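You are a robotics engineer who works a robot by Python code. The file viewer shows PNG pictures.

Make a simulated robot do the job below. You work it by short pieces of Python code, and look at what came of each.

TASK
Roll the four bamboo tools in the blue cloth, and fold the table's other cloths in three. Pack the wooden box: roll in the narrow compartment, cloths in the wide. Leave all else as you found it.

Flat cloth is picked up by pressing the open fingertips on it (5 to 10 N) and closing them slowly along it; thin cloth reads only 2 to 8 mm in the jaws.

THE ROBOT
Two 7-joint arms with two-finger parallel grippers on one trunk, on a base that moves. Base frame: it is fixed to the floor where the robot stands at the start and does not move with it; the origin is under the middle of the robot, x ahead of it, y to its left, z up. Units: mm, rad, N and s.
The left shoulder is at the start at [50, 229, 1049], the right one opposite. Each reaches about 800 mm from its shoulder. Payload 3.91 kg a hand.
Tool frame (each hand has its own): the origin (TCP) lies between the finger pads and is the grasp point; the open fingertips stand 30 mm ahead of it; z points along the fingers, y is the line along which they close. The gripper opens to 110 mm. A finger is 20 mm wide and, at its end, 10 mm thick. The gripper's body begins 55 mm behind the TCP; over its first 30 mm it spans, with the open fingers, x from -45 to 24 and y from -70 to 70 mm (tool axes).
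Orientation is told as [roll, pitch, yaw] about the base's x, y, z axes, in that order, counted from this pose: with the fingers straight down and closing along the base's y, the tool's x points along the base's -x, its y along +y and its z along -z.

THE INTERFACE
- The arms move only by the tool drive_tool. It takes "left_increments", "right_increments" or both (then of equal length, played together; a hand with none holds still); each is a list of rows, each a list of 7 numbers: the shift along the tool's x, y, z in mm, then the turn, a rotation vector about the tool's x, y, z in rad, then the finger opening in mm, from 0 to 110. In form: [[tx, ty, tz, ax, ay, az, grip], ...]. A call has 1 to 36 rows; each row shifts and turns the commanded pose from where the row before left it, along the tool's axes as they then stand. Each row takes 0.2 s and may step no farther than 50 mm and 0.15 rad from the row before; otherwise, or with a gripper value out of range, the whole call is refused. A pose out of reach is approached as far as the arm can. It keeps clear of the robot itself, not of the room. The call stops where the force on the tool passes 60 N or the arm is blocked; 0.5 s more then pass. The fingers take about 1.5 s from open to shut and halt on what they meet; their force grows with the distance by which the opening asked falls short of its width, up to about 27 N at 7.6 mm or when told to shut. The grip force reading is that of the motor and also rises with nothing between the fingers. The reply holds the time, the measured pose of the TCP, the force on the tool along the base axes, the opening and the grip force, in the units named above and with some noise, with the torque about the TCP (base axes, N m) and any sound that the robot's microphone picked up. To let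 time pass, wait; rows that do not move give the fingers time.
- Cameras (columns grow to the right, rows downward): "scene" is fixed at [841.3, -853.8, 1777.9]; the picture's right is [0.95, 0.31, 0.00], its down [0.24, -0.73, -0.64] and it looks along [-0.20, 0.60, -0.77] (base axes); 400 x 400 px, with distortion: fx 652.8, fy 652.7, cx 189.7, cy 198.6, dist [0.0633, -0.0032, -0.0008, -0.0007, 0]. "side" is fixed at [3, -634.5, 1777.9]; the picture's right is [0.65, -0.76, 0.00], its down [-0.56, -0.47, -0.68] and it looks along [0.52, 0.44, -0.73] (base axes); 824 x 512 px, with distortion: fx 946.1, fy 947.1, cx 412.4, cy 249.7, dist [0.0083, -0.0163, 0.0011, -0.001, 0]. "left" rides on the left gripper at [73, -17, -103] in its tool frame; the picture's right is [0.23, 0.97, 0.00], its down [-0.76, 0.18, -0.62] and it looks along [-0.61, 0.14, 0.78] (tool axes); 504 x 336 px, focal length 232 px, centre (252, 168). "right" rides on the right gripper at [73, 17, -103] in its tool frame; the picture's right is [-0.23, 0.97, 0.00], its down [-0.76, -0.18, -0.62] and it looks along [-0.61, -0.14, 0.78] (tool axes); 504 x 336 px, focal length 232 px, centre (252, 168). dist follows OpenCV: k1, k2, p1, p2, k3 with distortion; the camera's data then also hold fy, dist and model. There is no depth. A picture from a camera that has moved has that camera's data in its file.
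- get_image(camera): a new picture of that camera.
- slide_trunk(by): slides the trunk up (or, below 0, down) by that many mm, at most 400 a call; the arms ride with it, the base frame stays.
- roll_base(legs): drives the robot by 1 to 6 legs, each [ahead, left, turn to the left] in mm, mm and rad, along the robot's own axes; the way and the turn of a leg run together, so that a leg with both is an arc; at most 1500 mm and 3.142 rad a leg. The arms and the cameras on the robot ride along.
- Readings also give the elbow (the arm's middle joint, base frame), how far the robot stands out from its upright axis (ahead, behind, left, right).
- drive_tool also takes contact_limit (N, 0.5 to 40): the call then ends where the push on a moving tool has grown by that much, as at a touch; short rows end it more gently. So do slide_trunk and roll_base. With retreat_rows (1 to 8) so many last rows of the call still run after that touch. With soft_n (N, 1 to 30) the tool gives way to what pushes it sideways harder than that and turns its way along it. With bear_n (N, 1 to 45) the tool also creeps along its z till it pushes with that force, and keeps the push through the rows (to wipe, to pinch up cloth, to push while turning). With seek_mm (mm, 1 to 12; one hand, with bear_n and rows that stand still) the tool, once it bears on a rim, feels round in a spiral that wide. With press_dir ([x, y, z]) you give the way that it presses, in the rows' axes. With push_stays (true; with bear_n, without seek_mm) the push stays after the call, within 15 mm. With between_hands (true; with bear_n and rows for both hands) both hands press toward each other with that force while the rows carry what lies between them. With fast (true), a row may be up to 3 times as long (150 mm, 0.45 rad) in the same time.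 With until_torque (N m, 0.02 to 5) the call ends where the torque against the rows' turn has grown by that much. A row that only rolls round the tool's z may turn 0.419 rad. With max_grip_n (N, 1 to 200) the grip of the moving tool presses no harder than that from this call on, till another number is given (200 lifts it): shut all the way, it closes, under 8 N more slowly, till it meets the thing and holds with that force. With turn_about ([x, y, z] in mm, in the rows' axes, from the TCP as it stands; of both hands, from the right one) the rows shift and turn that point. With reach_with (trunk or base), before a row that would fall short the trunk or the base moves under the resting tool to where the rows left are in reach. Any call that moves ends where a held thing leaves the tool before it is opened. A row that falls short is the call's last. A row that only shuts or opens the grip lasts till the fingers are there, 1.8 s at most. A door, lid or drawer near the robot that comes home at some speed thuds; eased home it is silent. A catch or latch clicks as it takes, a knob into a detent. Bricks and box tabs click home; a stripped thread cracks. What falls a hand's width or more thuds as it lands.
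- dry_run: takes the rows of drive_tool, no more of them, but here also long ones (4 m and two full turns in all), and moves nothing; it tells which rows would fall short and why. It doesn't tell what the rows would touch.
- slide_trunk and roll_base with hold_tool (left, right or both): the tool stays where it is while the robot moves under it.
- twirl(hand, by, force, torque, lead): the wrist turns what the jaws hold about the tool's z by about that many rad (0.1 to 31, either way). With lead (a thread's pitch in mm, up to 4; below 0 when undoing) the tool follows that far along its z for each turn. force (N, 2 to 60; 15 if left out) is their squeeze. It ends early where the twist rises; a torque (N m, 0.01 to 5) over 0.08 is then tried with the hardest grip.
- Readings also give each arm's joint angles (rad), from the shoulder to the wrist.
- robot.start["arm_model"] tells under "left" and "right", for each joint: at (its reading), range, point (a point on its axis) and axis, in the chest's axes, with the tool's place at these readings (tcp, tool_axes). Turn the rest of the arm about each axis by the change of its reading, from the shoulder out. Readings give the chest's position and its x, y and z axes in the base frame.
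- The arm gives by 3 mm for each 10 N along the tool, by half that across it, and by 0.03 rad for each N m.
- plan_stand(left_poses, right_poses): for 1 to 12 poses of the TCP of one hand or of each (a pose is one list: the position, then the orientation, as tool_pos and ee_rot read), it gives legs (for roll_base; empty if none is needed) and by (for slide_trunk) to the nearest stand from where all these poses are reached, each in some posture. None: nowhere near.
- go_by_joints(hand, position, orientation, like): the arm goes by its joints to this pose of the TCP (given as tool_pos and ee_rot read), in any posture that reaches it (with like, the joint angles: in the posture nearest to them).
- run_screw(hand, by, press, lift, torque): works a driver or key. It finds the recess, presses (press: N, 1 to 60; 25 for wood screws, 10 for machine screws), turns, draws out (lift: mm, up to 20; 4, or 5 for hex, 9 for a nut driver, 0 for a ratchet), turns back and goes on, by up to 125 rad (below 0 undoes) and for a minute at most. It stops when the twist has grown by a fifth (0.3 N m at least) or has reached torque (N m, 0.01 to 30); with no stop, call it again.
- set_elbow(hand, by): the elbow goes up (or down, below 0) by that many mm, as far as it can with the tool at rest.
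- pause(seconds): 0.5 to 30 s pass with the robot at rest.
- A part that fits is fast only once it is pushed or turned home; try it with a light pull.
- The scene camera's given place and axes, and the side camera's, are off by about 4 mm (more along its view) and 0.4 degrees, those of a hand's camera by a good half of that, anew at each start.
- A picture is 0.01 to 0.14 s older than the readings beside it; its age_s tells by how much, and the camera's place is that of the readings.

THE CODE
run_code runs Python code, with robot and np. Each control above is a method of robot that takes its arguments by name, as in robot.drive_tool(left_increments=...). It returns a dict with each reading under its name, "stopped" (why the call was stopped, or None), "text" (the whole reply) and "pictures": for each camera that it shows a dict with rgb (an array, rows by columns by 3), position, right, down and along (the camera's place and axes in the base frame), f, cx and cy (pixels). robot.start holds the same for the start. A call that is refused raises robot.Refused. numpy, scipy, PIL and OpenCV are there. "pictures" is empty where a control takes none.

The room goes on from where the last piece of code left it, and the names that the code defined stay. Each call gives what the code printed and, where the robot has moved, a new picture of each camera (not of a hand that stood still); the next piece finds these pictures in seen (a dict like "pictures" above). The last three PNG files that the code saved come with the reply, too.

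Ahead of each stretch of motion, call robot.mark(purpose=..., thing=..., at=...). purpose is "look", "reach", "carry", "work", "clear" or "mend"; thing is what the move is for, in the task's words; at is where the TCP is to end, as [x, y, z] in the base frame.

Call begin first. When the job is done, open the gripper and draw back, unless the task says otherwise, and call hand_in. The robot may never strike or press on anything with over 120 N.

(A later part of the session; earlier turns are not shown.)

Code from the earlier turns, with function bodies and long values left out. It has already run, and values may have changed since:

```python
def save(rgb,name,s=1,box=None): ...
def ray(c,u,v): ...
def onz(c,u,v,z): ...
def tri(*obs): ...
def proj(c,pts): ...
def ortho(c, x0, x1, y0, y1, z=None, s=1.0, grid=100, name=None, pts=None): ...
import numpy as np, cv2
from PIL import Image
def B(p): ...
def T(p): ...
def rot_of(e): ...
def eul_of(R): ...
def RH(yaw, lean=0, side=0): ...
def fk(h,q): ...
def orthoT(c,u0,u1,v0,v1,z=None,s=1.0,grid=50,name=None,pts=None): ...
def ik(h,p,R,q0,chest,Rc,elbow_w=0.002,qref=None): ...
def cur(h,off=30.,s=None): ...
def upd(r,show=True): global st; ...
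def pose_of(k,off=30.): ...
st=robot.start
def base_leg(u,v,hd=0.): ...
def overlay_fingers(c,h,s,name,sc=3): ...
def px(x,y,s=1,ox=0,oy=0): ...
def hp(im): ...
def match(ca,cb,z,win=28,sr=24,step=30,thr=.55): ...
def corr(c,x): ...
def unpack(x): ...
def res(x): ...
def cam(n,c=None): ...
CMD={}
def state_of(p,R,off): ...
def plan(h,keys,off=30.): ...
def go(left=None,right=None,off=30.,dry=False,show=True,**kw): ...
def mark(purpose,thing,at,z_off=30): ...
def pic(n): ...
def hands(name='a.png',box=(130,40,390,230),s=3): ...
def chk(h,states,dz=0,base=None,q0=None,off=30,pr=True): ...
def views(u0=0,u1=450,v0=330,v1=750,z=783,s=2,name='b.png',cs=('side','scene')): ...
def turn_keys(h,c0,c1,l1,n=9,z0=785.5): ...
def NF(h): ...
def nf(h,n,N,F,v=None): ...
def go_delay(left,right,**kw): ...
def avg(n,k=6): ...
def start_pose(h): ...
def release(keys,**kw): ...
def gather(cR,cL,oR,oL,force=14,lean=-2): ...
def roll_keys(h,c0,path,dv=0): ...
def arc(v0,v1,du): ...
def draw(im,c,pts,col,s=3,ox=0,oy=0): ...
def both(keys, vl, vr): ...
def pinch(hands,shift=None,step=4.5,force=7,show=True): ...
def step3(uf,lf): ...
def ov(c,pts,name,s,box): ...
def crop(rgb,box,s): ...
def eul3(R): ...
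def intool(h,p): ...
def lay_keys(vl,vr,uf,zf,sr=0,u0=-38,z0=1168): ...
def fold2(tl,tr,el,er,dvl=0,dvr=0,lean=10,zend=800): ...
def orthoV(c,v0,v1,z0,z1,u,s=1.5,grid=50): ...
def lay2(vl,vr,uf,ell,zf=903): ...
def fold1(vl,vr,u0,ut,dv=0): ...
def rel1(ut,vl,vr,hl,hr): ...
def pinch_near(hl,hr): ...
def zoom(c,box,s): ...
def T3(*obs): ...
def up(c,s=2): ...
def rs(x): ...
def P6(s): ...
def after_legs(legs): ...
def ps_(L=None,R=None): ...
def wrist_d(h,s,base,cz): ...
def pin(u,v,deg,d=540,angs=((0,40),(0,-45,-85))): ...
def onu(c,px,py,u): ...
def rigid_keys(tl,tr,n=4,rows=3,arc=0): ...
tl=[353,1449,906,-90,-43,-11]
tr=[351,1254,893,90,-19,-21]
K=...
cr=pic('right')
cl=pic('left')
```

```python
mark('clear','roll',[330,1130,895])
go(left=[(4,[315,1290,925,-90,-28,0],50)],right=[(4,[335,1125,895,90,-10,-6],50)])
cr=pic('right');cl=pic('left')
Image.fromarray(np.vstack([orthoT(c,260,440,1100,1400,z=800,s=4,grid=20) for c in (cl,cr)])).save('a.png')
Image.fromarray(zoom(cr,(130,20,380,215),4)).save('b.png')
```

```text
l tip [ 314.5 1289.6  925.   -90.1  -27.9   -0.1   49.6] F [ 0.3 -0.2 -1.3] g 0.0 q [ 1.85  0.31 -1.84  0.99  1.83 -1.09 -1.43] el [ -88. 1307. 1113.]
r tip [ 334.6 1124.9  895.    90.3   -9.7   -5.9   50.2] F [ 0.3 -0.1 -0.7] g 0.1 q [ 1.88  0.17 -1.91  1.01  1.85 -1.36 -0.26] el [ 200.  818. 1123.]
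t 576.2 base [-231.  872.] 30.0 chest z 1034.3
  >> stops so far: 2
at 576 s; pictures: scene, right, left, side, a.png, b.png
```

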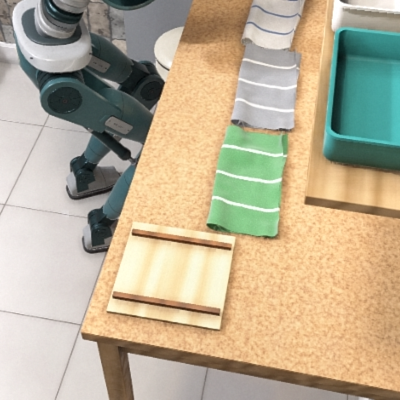

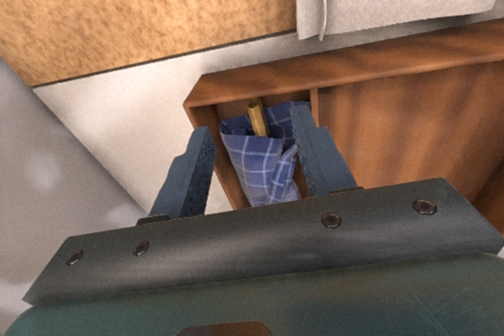

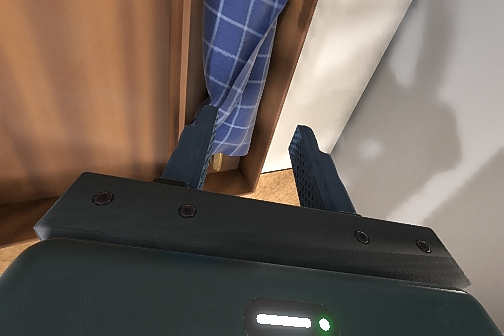

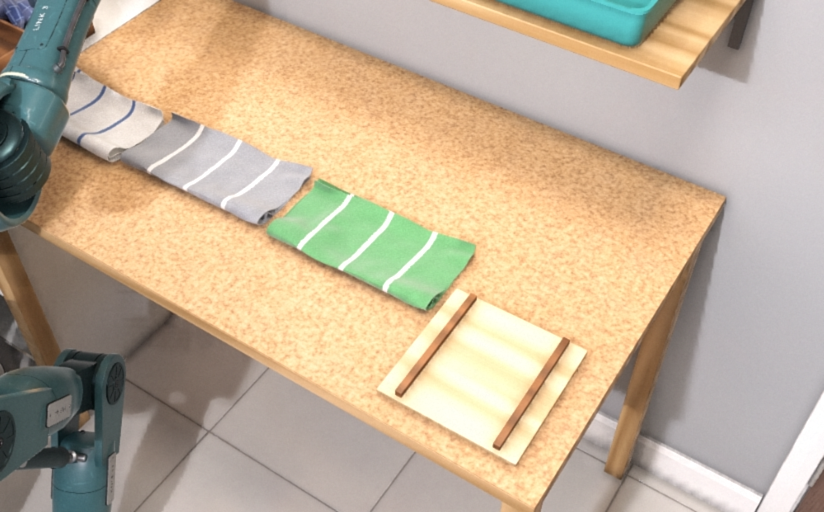

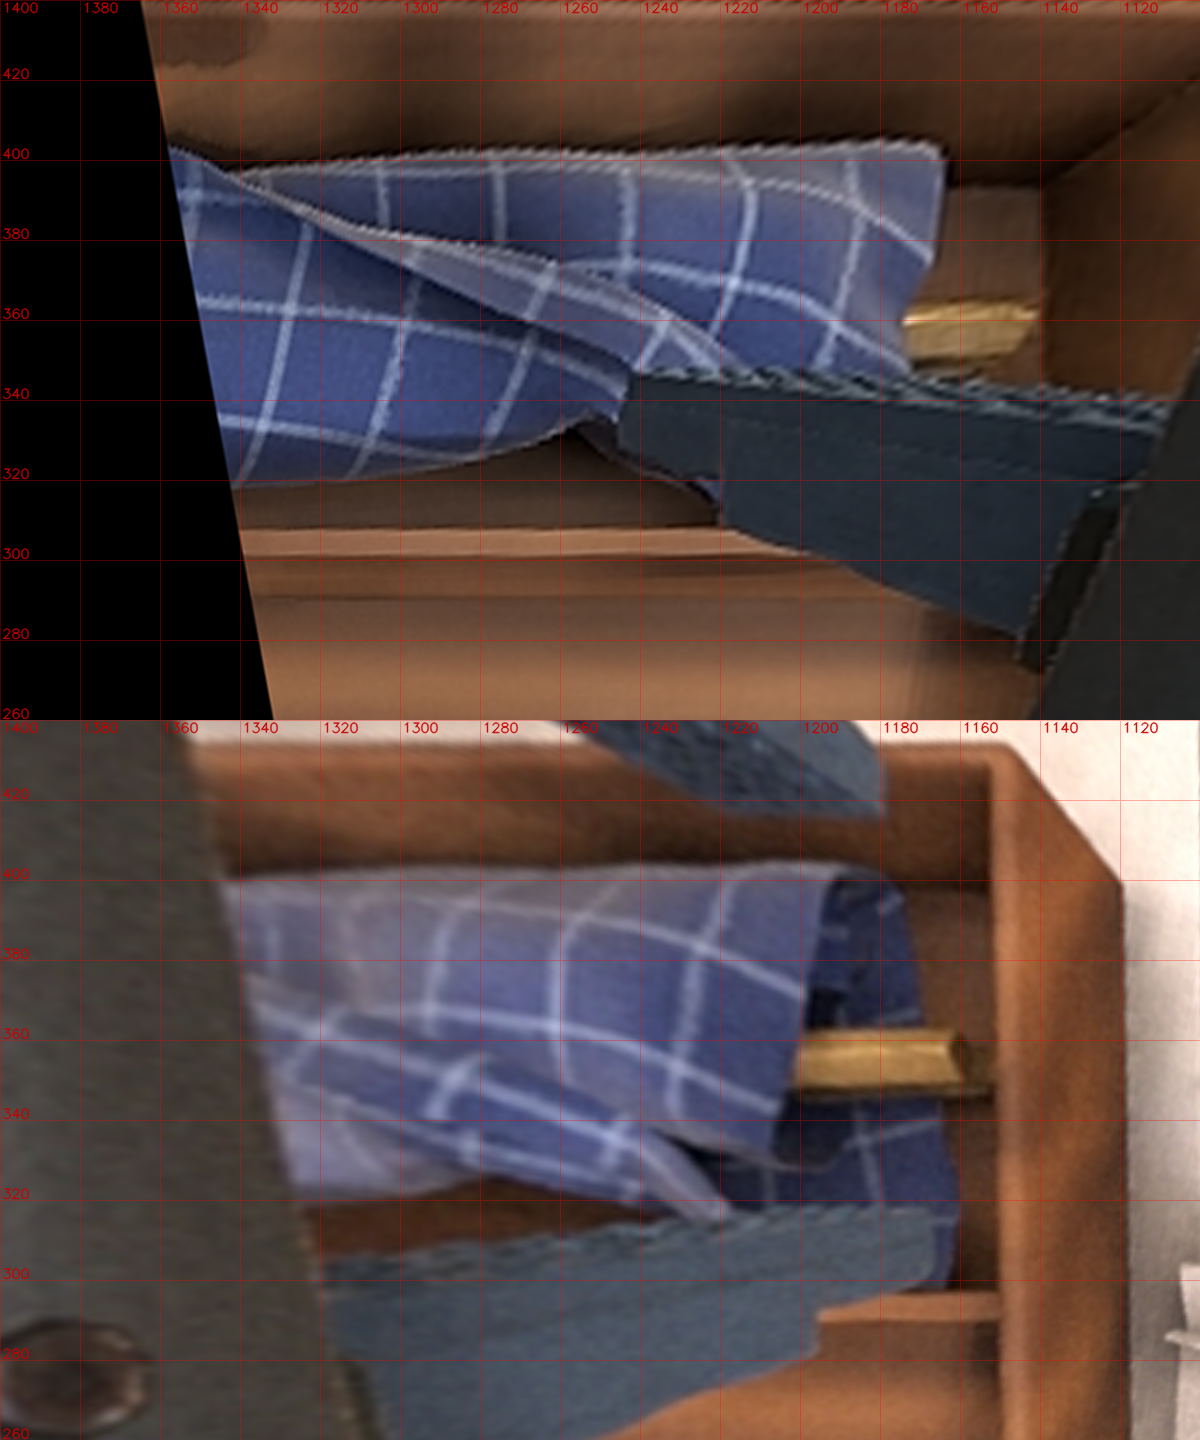

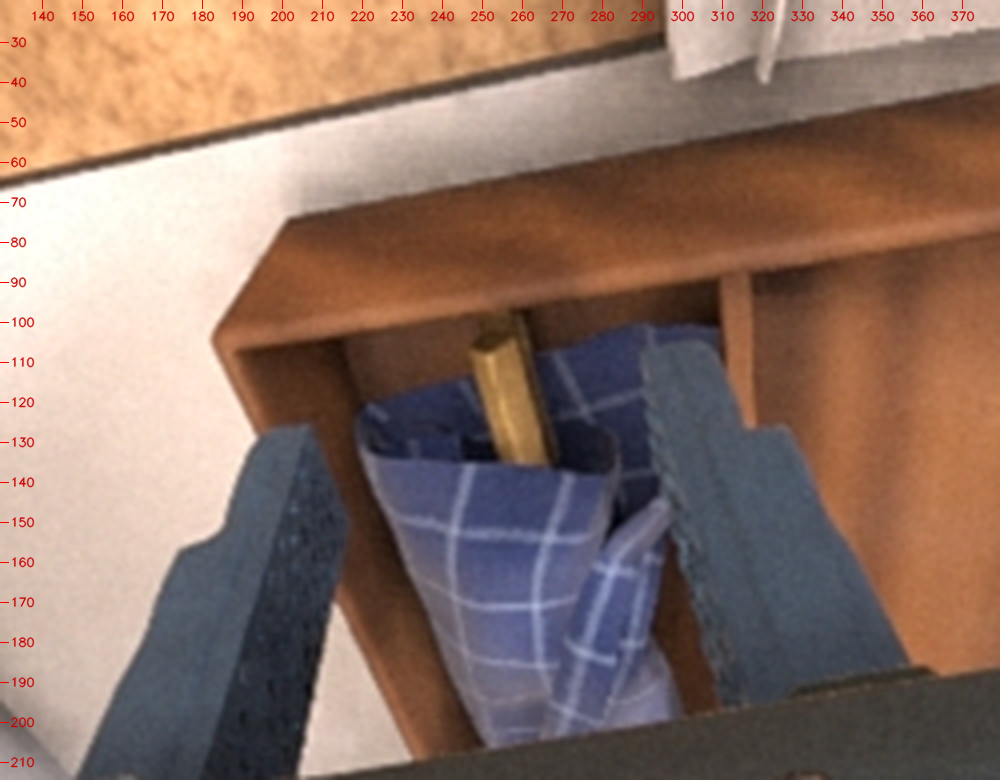

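```python
print('top stick end',T3((cr,254,105),(cl,218,171)))
print('rim',[T(onz(cr,*p,840)).round(1).tolist() for p in [(189,107),(250,98),(309,87),(183,104)]])
mark('mend','bamboo tools',[358,1105,862])
go(right=[(12,[358,1105,862,0,-15,0],56)])
cr=pic('right');cl=pic('left')
Image.fromarray(orthoT(cr,260,440,1060,1300,z=840,s=4,grid=20)).save('a.png')
Image.fromarray(zoom(cr,(130,0,420,215),4)).save('b.png')
```

```text
top stick end (array([ 352.5, 1152.9,  813.5]), array([1.8, 1.8]))
rim [[403.2, 1131.0, 840.0], [345.6, 1130.3, 840.0], [297.2, 1127.8, 840.0], [407.6, 1127.3, 840.0]]
l tip [ 314.6 1290.1  925.   -90.2  -27.9   -0.    49.6] F [ 0.3 -0.6 -0.8] g 0.1 q [ 1.85  0.31 -1.84  0.99  1.83 -1.09 -1.44] el [ -88. 1307. 1113.]
r tip [ 357.4 1104.6  861.9   -0.2  -14.7    0.3   56.1] F [-0.8 -0.5 -0.7] g 0.0 q [ 1.89  0.13 -2.07  1.    1.84 -1.31  1.33] el [ 195.  829. 1122.]
t 580.0 base [-231.  872.] 30.0 chest z 1034.3
  >> stops so far: 2
at 580 s; pictures: scene, right, side, a.png, b.png
```

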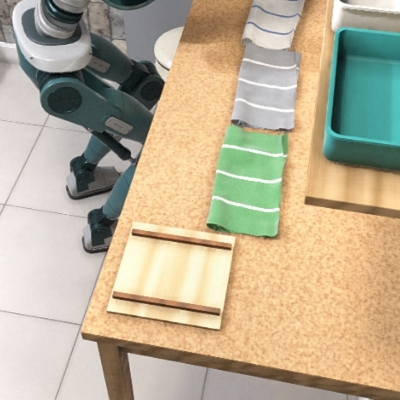

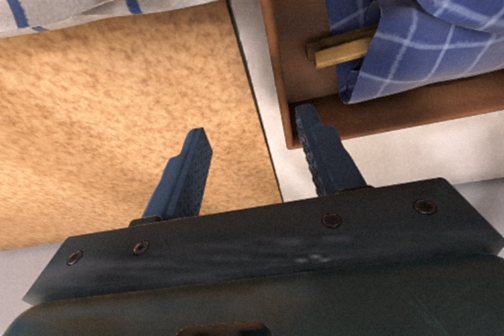

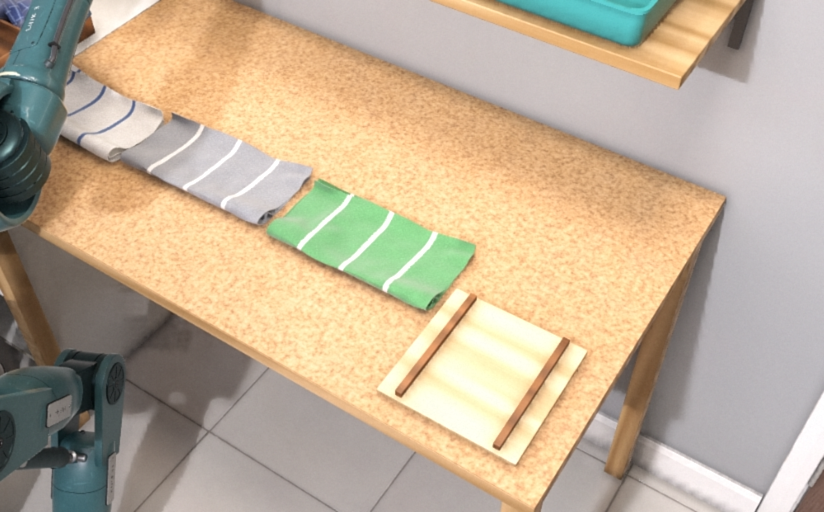

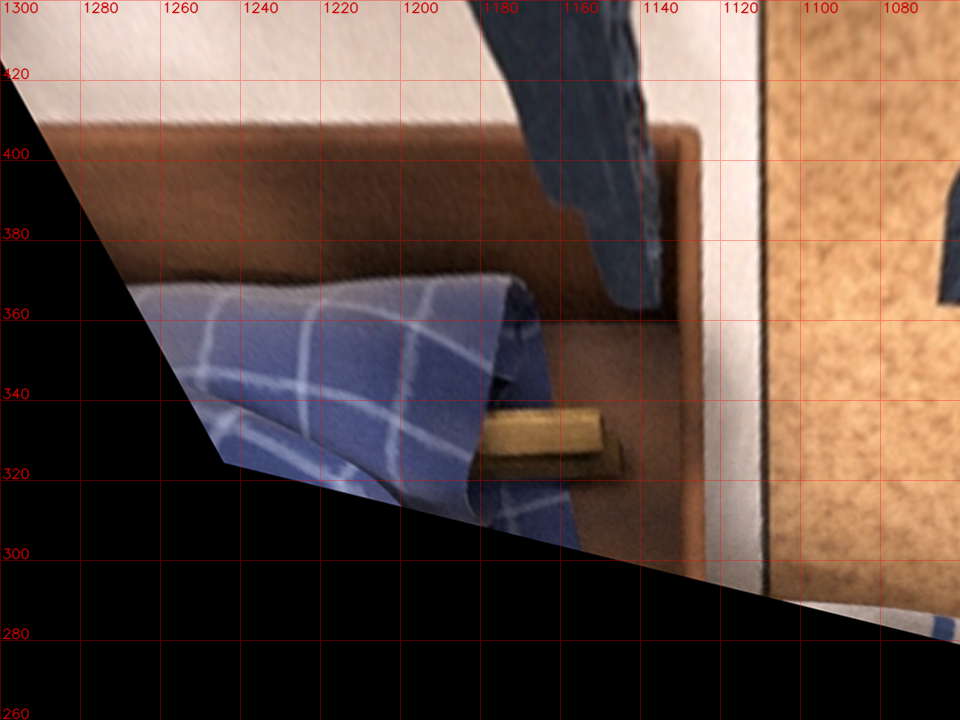

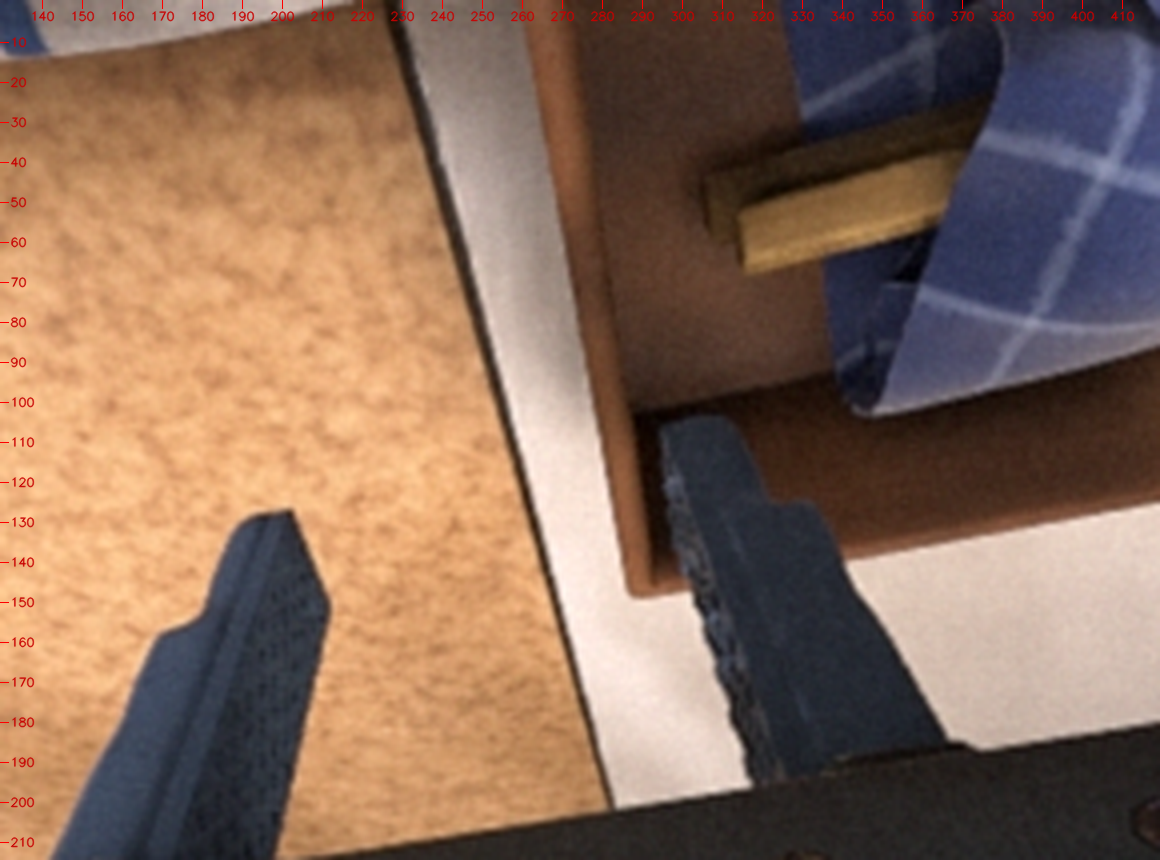

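```python
mark('mend','bamboo tools',[354,1145,797])
r=go(right=[(4,[354,1105.5,797.5,0,-15,0],56),(5,[354,1145,797.5,0,-15,0],56)],contact_limit=8)
cr=pic('right');cl=pic('left')
Image.fromarray(zoom(cr,(180,0,480,215),4)).save('b.png')
Image.fromarray(zoom(cl,(150,0,330,215),4)).save('a.png')
```

```text
l tip [ 314.6 1290.   925.   -90.2  -27.9   -0.    49.6] F [ 0.1 -0.6 -0.9] g 0.1 q [ 1.85  0.31 -1.84  0.99  1.83 -1.09 -1.44] el [ -88. 1307. 1113.]
r tip [ 353.3 1144.4  797.    -0.1  -14.7    0.2   56.1] F [-0.4 -1.2 -0.4] g 0.0 q [ 1.72 -0.03 -2.08  0.77  1.8  -1.26  1.29] el [ 180.  875. 1070.]
t 584.6 base [-231.  872.] 30.0 chest z 1034.0
  >> stops so far: 2
at 585 s; pictures: scene, right, side, b.png, a.png
```

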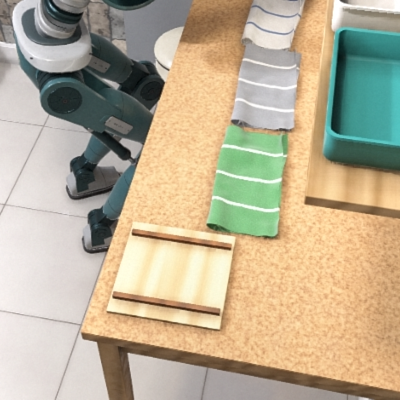

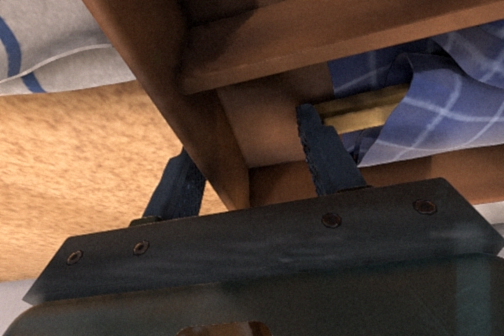

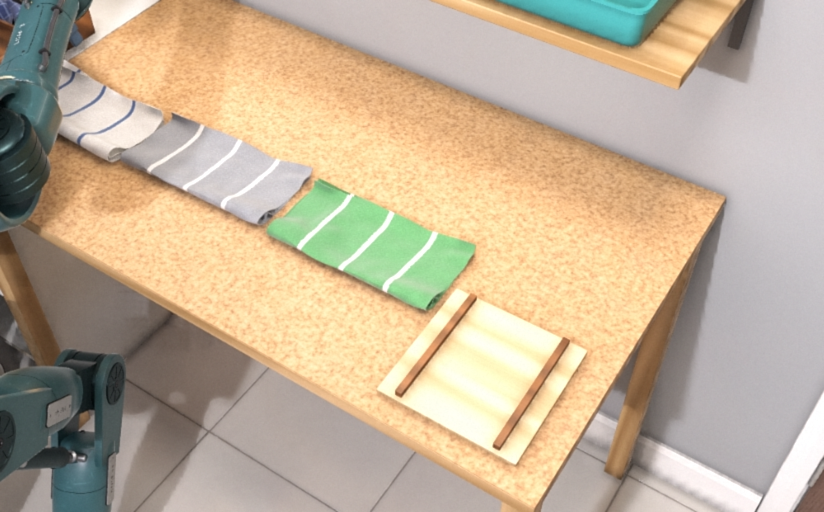

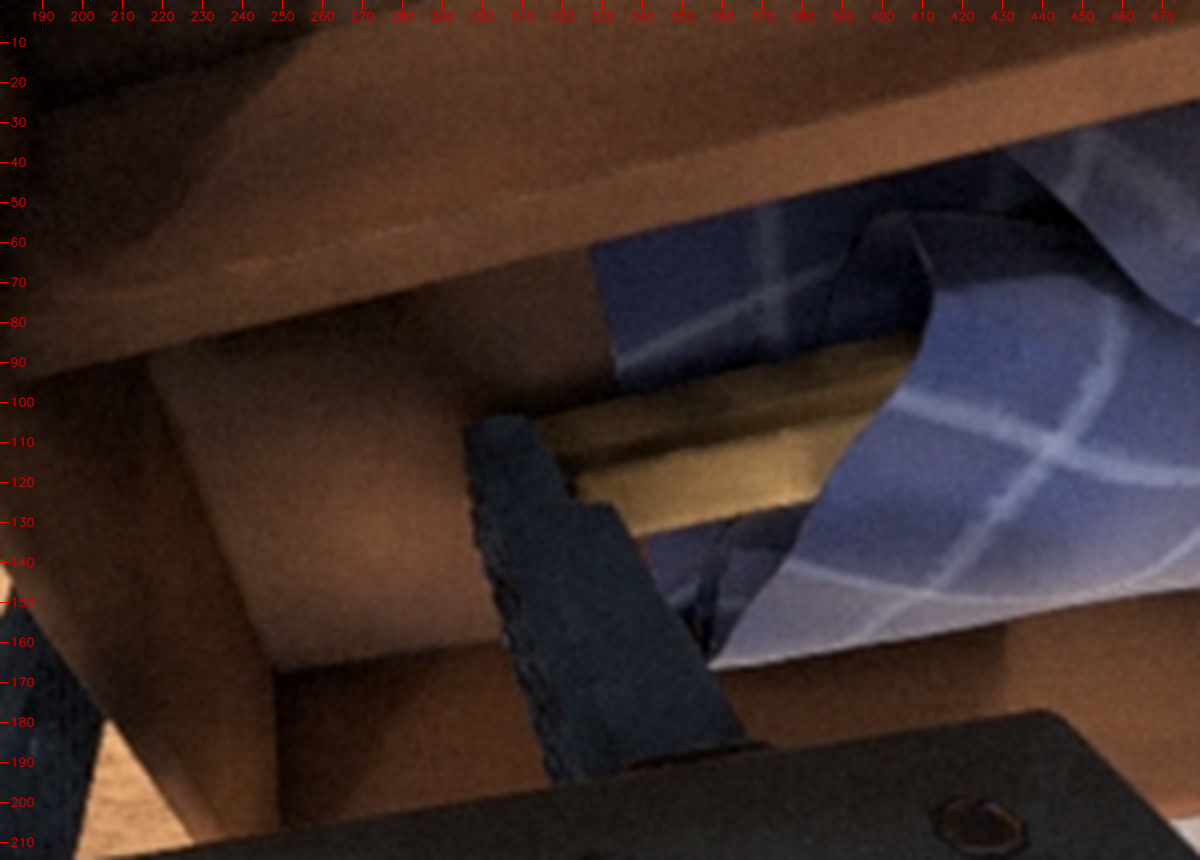

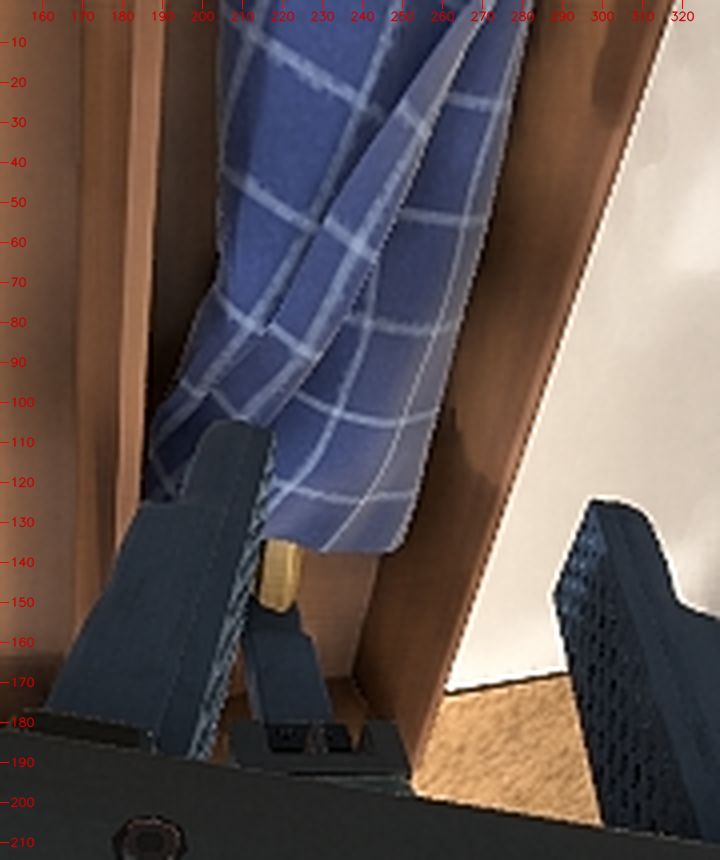

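```python
print('far loop corner',T3((cr,357,166),(cl,248,137)))
print('top edge at stripe',T3((cr,377,139),(cl,230,137)))
print('top edge at stripe2',T(onz(cr,403,97,822)).round())
print('bottom edge',T(onz(cr,330,75,790)).round(),T(onz(cr,340,135,790)).round())
Image.fromarray(np.vstack([orthoT(cl,280,420,1120,1380,z=808,s=4,grid=20),orthoT(cr,280,420,1120,1380,z=808,s=4,grid=20)])).save('a.png')
b=(-231,872,30)
for s in ([388,1240,798,0,-18,-22],[388,1240,798,0,-20,-26],[388,1200,798,0,-20,-14],[388,1152,798,0,-20,-3]): print(s,round(wrist_d('right',s,b,1034)))
```

```text
far loop corner (array([ 387.3, 1208.1,  815.7]), array([0.6, 0.6]))
top edge at stripe (array([ 357.9, 1213.6,  820. ]), array([1., 1.]))
top edge at stripe2 [ 328. 1219.  822.]
bottom edge [ 330. 1194.  790.] [ 381. 1204.  790.]
[388, 1240, 798, 0, -18, -22] 609
[388, 1240, 798, 0, -20, -26] 596
[388, 1200, 798, 0, -20, -14] 594
[388, 1152, 798, 0, -20, -3] 587
at 585 s; pictures: a.png
```

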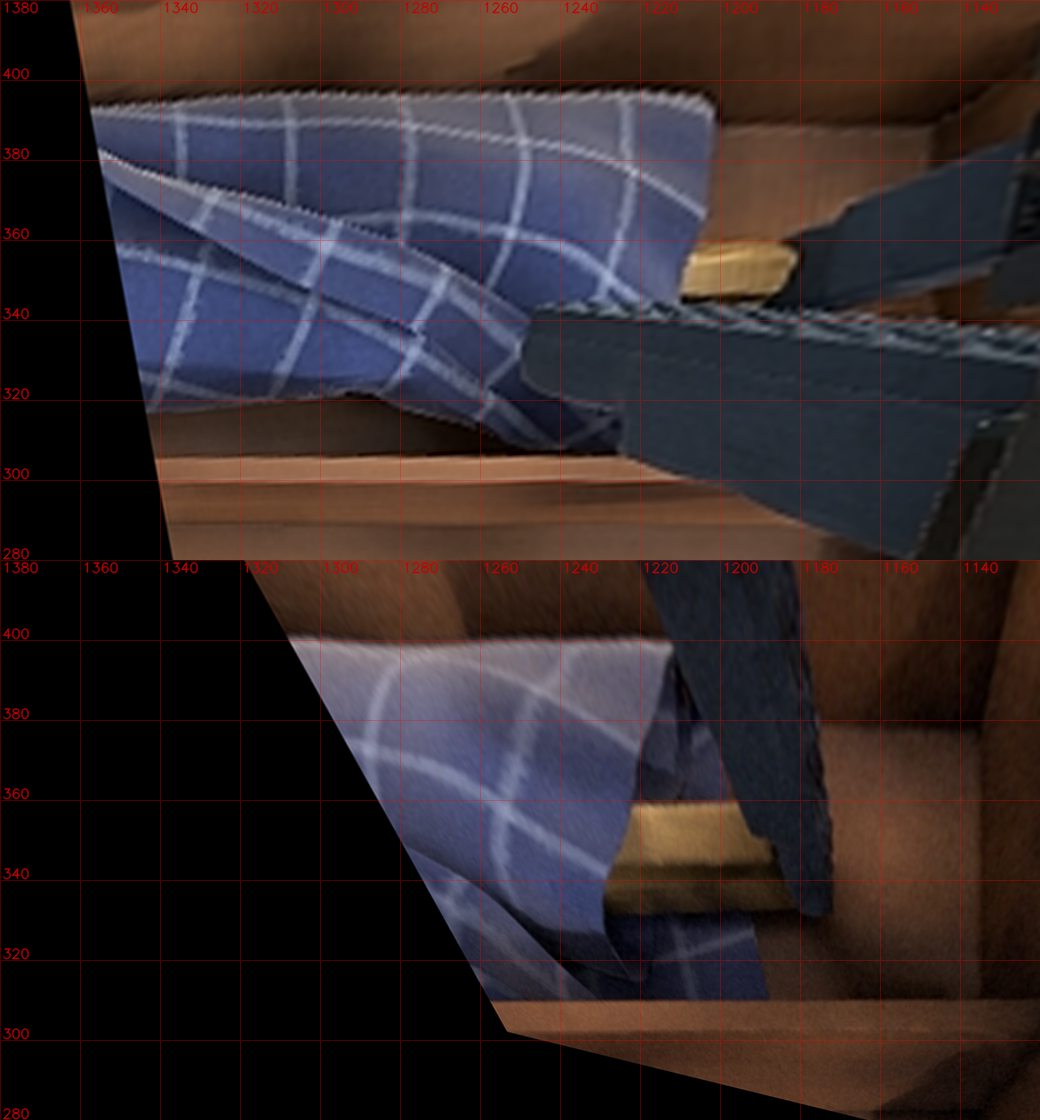

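```python
mark('mend','roll',[386,1240,802])
KR=[(1,[354,1142,806,0,-15,0],56),(3,[356,1140,862,12,-15,0],50),(8,[375,1195,868,80,-17,-20],4),(3,[385,1238,835,90,-18,-27],0),(2,[386,1241,818,90,-18,-27],0)]
print(round(wrist_d('right',[386,1241,800,90,-18,-27],b,1034)))
go(right=KR)
Rm=rot_of(st['right_ee_rot']);pd=[float(x) for x in Rm.T@np.array([0,0,-1.])]
go(right=[(2,[386,1241,806,90,-18,-27],0),(4,None,0)],bear_n=5,press_dir=pd)
cr=pic('right');cl=pic('left')
Image.fromarray(np.hstack([zoom(cr,(130,0,380,215),4),zoom(cl,(150,0,330,215),4)])).save('a.png')
```

```text
597
l tip [ 314.6 1289.9  925.1  -90.2  -27.9   -0.    49.6] F [ 0.  -0.4 -1.2] g 0.1 q [ 1.85  0.31 -1.84  0.99  1.83 -1.09 -1.44] el [ -88. 1307. 1113.]
r tip [ 385.8 1241.5  818.    90.1  -17.7  -26.9    0. ] F [-0.5 -0.3  0.6] g 21.2 q [ 1.59 -0.05 -1.83  0.56  1.74 -0.9  -0.51] el [ 177.  883. 1036.]
t 589.6 base [-231.  872.] 30.0 chest z 1034.0
  >> stops so far: 2
l tip [ 314.5 1289.9  925.2  -90.2  -27.9   -0.    49.6] F [ 0.1 -0.6 -1.1] g 0.1 q [ 1.85  0.31 -1.84  0.99  1.83 -1.09 -1.44] el [ -88. 1307. 1113.]
r tip [ 387.1 1240.7  800.6   89.8  -18.   -27.     0. ] F [ 0.  -1.2  2. ] g 20.9 q [ 1.56 -0.05 -1.83  0.55  1.72 -0.87 -0.51] el [ 177.  883. 1026.]
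t 591.3 base [-231.  872.] 30.0 chest z 1034.1
  >> stops so far: 2
at 591 s; pictures: scene, right, side, a.png
```

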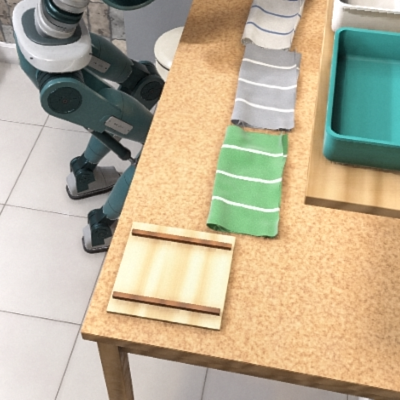

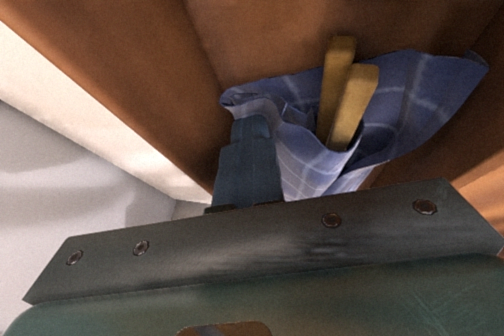

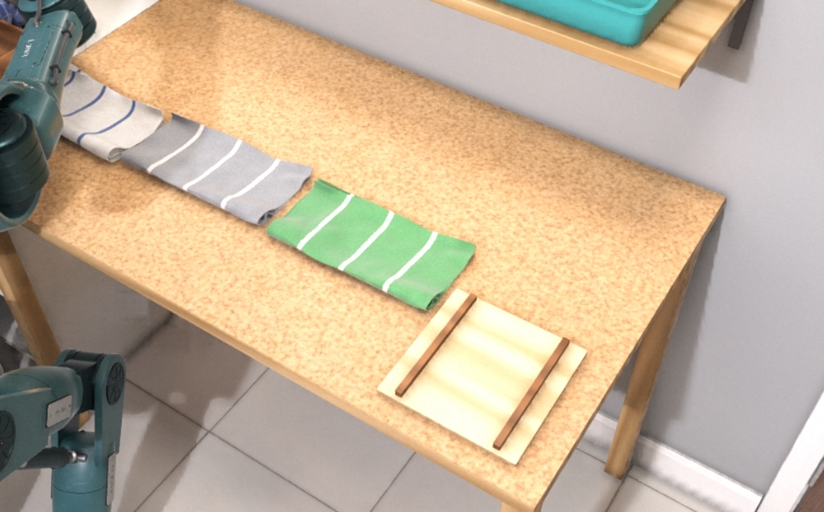

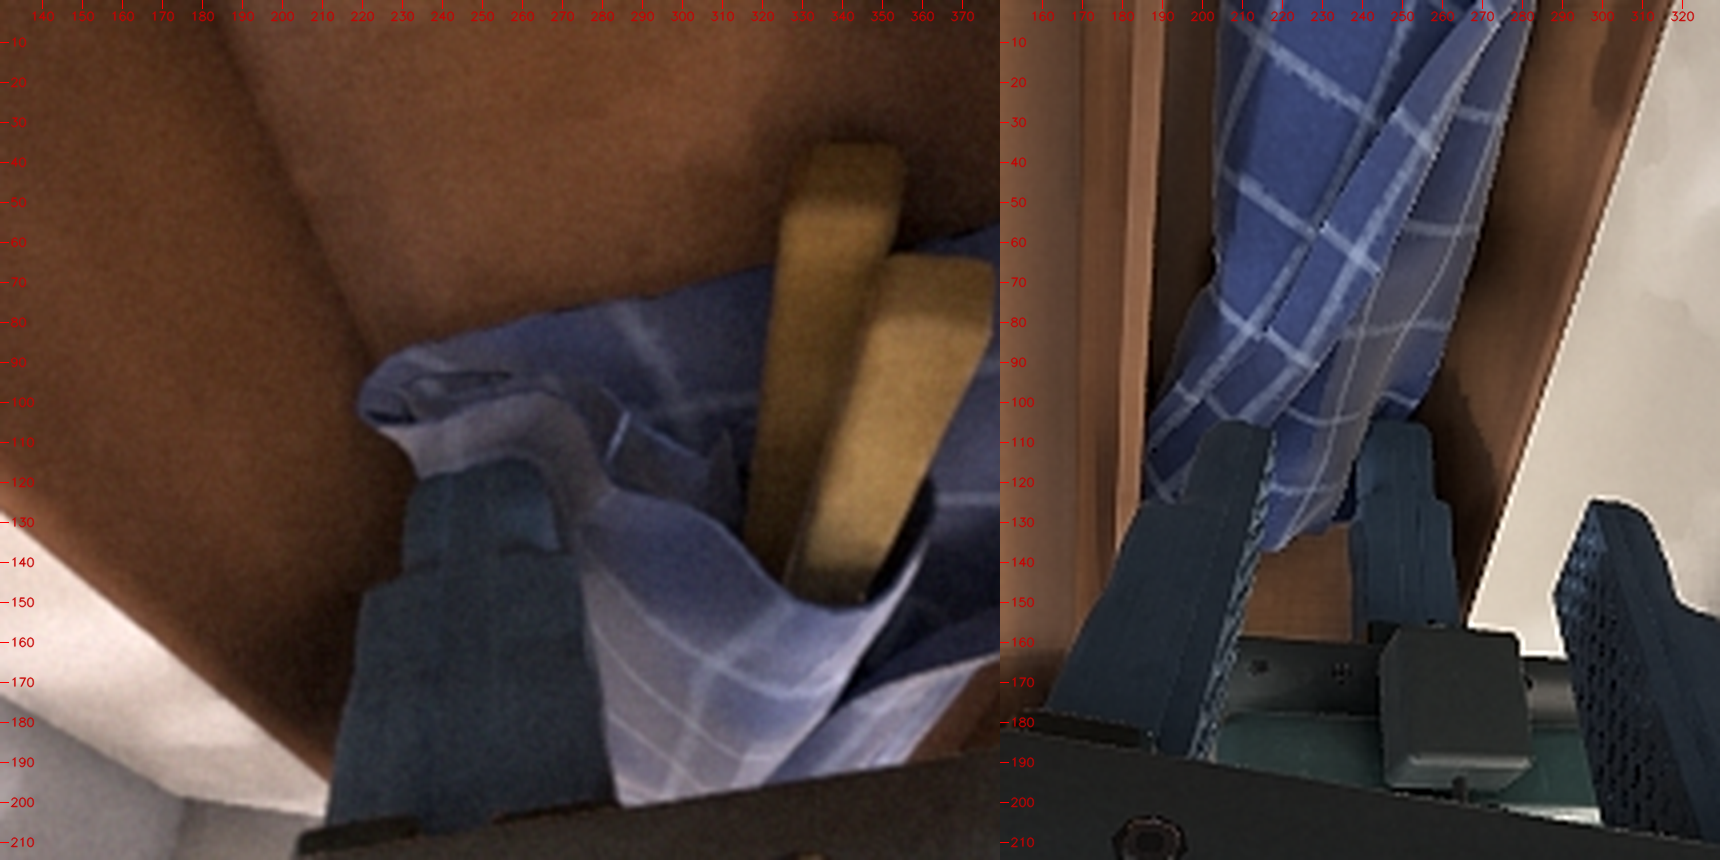

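```python
mark('mend','roll',[386,1168,799])
z0=cur('right')[2]
go(right=[(1,[387,1240.7,z0-1.5,90,-18,-27],0),(10,[386,1168,z0-3,90,-18,-15],0)],bear_n=5,press_dir=pd)
cr=pic('right');cl=pic('left')
Image.fromarray(np.hstack([zoom(cr,(130,0,500,215),3),zoom(cl,(150,0,330,215),3)])).save('a.png')
Image.fromarray(orthoT(cl,280,420,1100,1380,z=808,s=4,grid=20)).save('b.png')
```

```text
l tip [ 314.3 1290.   925.3  -90.2  -27.9   -0.    49.6] F [-0.2 -0.6 -1.2] g 0.1 q [ 1.85  0.31 -1.84  0.99  1.83 -1.09 -1.44] el [ -88. 1307. 1113.]
r tip [ 385.2 1168.7  798.1   90.1  -17.9  -15.4    0. ] F [-1.   2.1  3.4] g 21.1 q [ 1.65  0.12 -1.92  0.87  1.63 -1.02 -0.3 ] el [ 204.  838. 1053.]
t 593.9 base [-231.  872.] 30.0 chest z 1034.0
  >> stops so far: 2
at 594 s; pictures: scene, right, side, a.png, b.png
```

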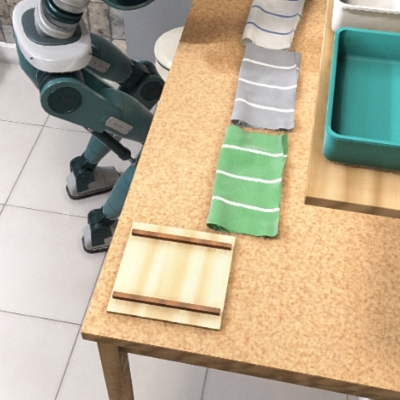

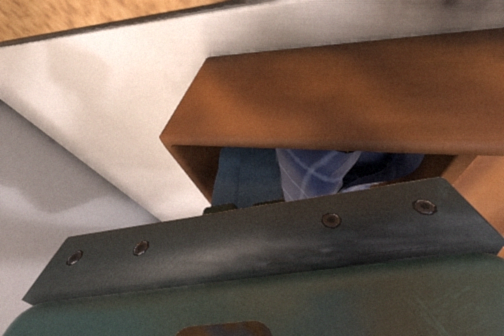

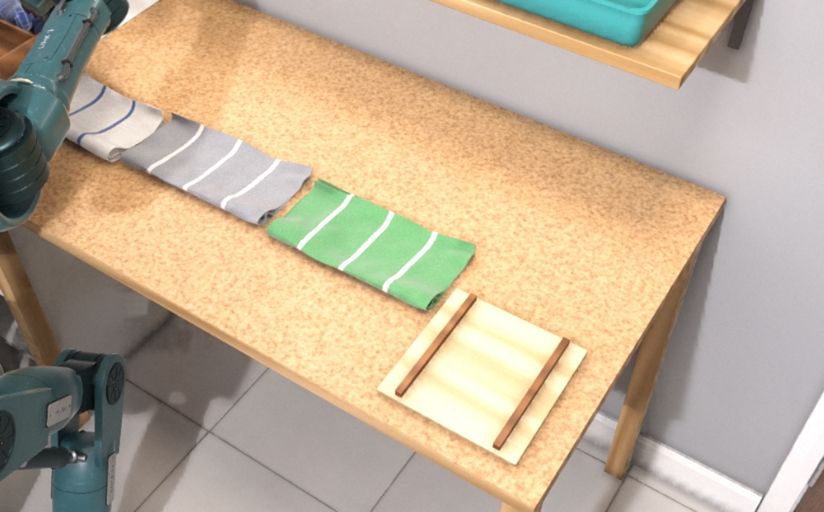

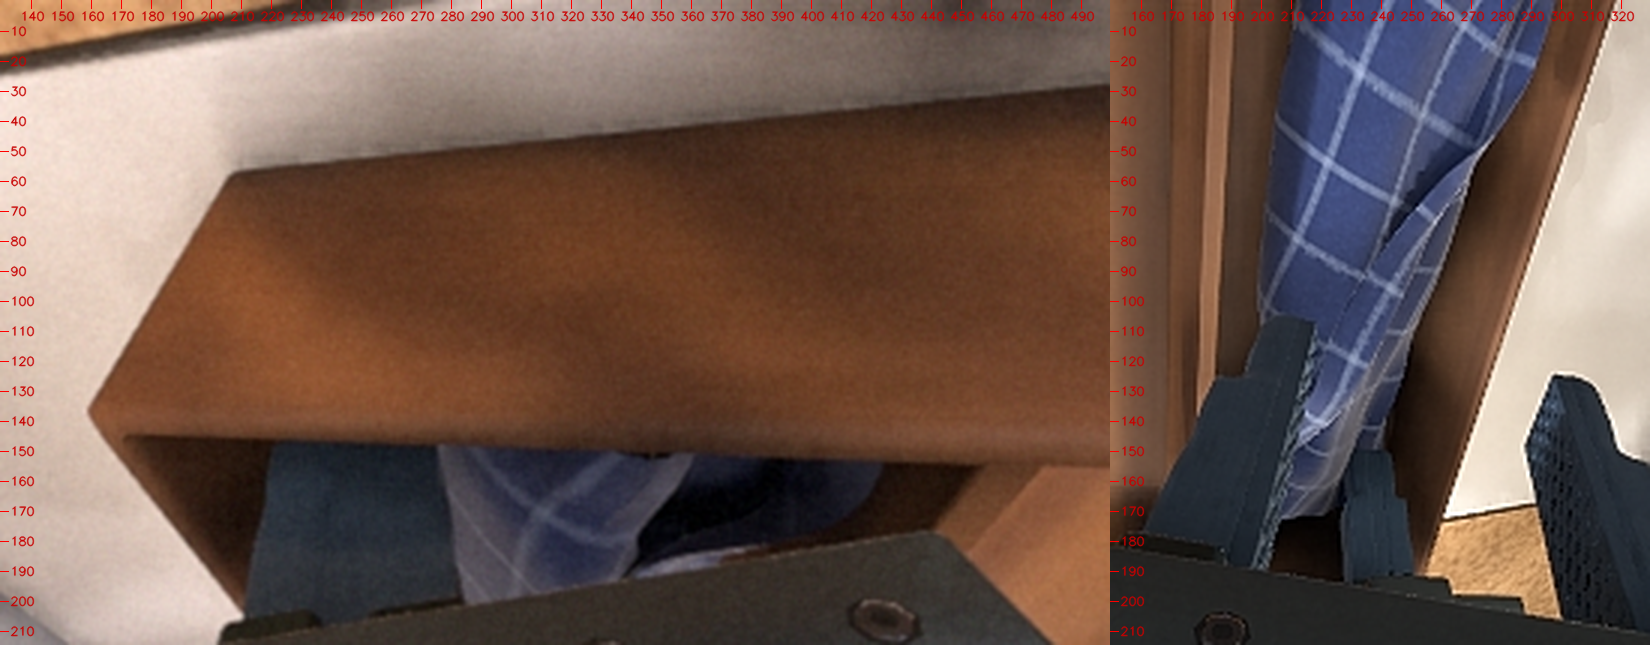

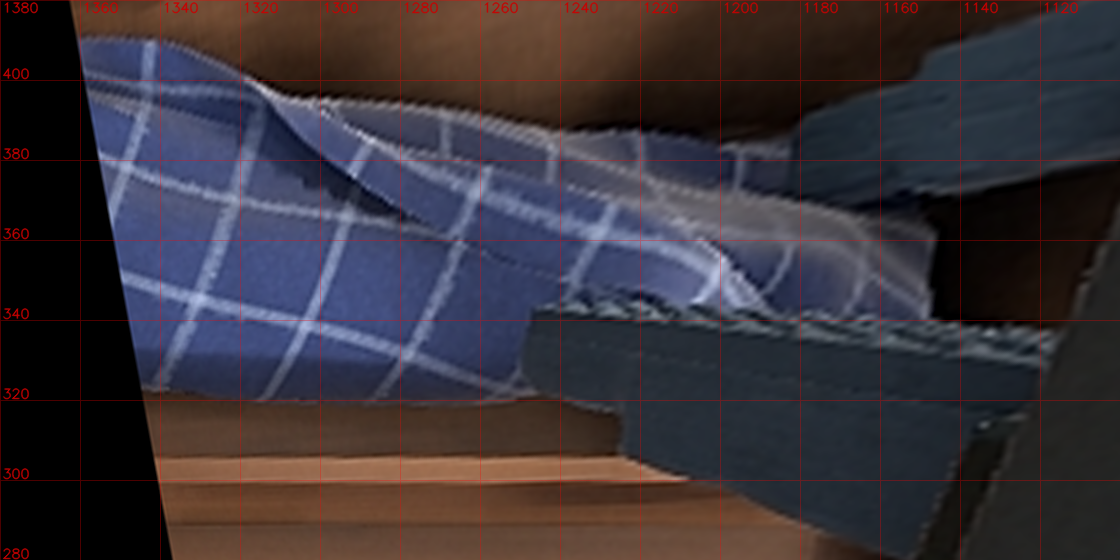

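```python
mark('look','bamboo tools',[268,1275,925])
go(left=[(3,[268,1275,925,-90,-24,0],56)])
cl=pic('left')
Image.fromarray(orthoT(dict(cl,rgb=np.clip(cl['rgb']*1.4,0,255)),280,420,1100,1340,z=812,s=5,grid=20)).save('b.png')
```

```text
l tip [ 268.3 1275.3  925.4  -90.1  -23.9   -0.1   56.7] F [ 0.1 -0.6 -1.1] g 0.0 q [ 1.91  0.42 -1.85  1.23  1.8  -1.15 -1.31] el [-117. 1327. 1125.]
r tip [ 385.3 1168.5  798.1   90.2  -17.8  -15.3    0. ] F [-1.   1.8  3.6] g 21.1 q [ 1.65  0.12 -1.91  0.87  1.63 -1.02 -0.3 ] el [ 204.  838. 1053.]
t 595.1 base [-231.  872.] 30.0 chest z 1034.0
  >> stops so far: 2
at 595 s; pictures: scene, left, side, b.png
```

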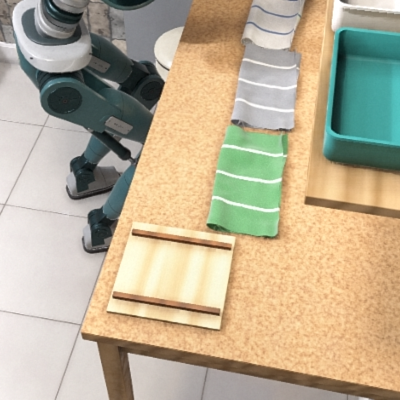

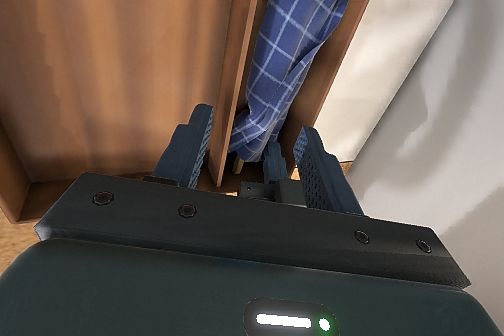

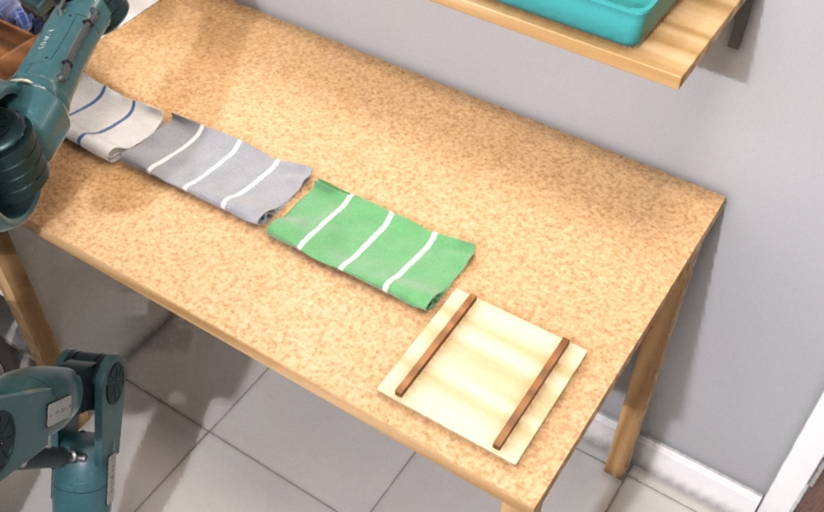

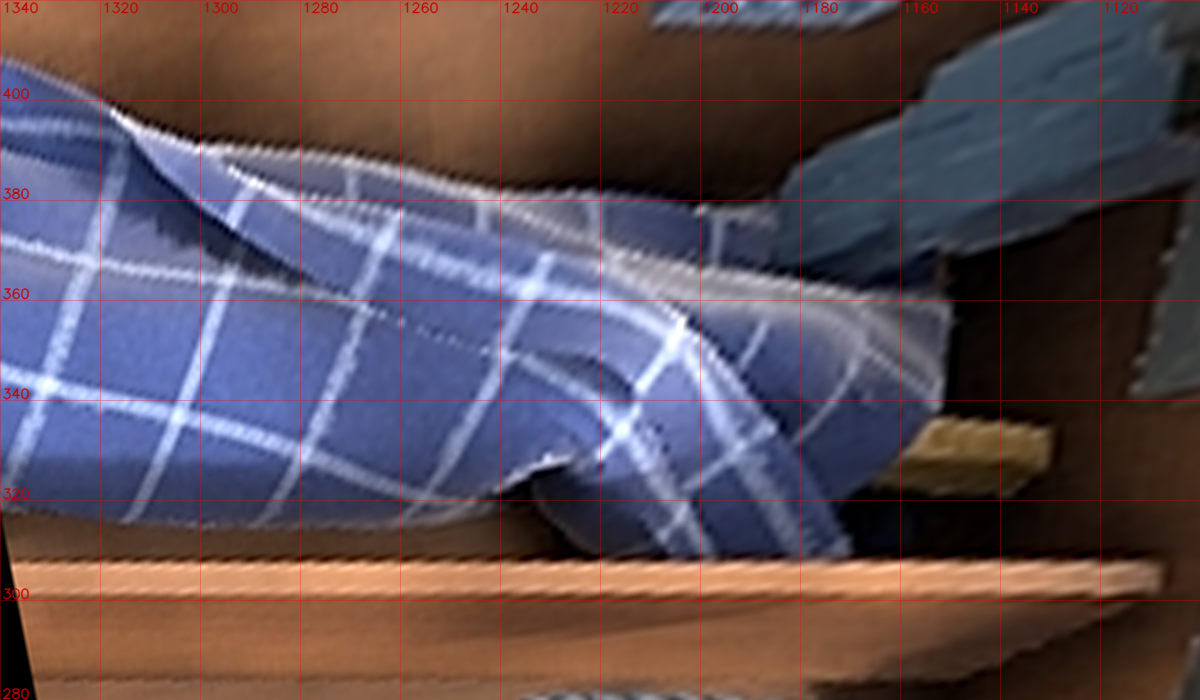

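```python
mark('mend','roll',[384,1146,797])
z0=cur('right')[2]
Rm=rot_of(st['right_ee_rot']);pd=[float(x) for x in Rm.T@np.array([0,0,-1.])]
go(right=[(2,[384,1165,z0-2,90,-18,-11],0),(5,[383,1146,z0-3.5,90,-18,-1],0)],bear_n=7,press_dir=pd)
cl=pic('left')
Image.fromarray(orthoT(dict(cl,rgb=np.clip(cl['rgb']*1.4,0,255)),280,420,1100,1340,z=812,s=5,grid=20)).save('b.png')
```

```text
l tip [ 268.5 1275.2  925.3  -90.1  -23.9   -0.1   56.7] F [ 0.  -0.6 -1.1] g 0.1 q [ 1.91  0.42 -1.85  1.23  1.8  -1.15 -1.31] el [-116. 1327. 1125.]
r tip [ 381.8 1148.3  796.    90.2  -18.2   -1.6    0. ] F [-0.4  3.8  4.4] g 21.3 q [ 1.65 -0.03 -1.96  0.67  1.63 -1.26 -0.33] el [ 181.  876. 1050.]
t 597.0 base [-231.  872.] 30.0 chest z 1034.0
  >> stops so far: 2
at 597 s; pictures: scene, right, side, b.png
```

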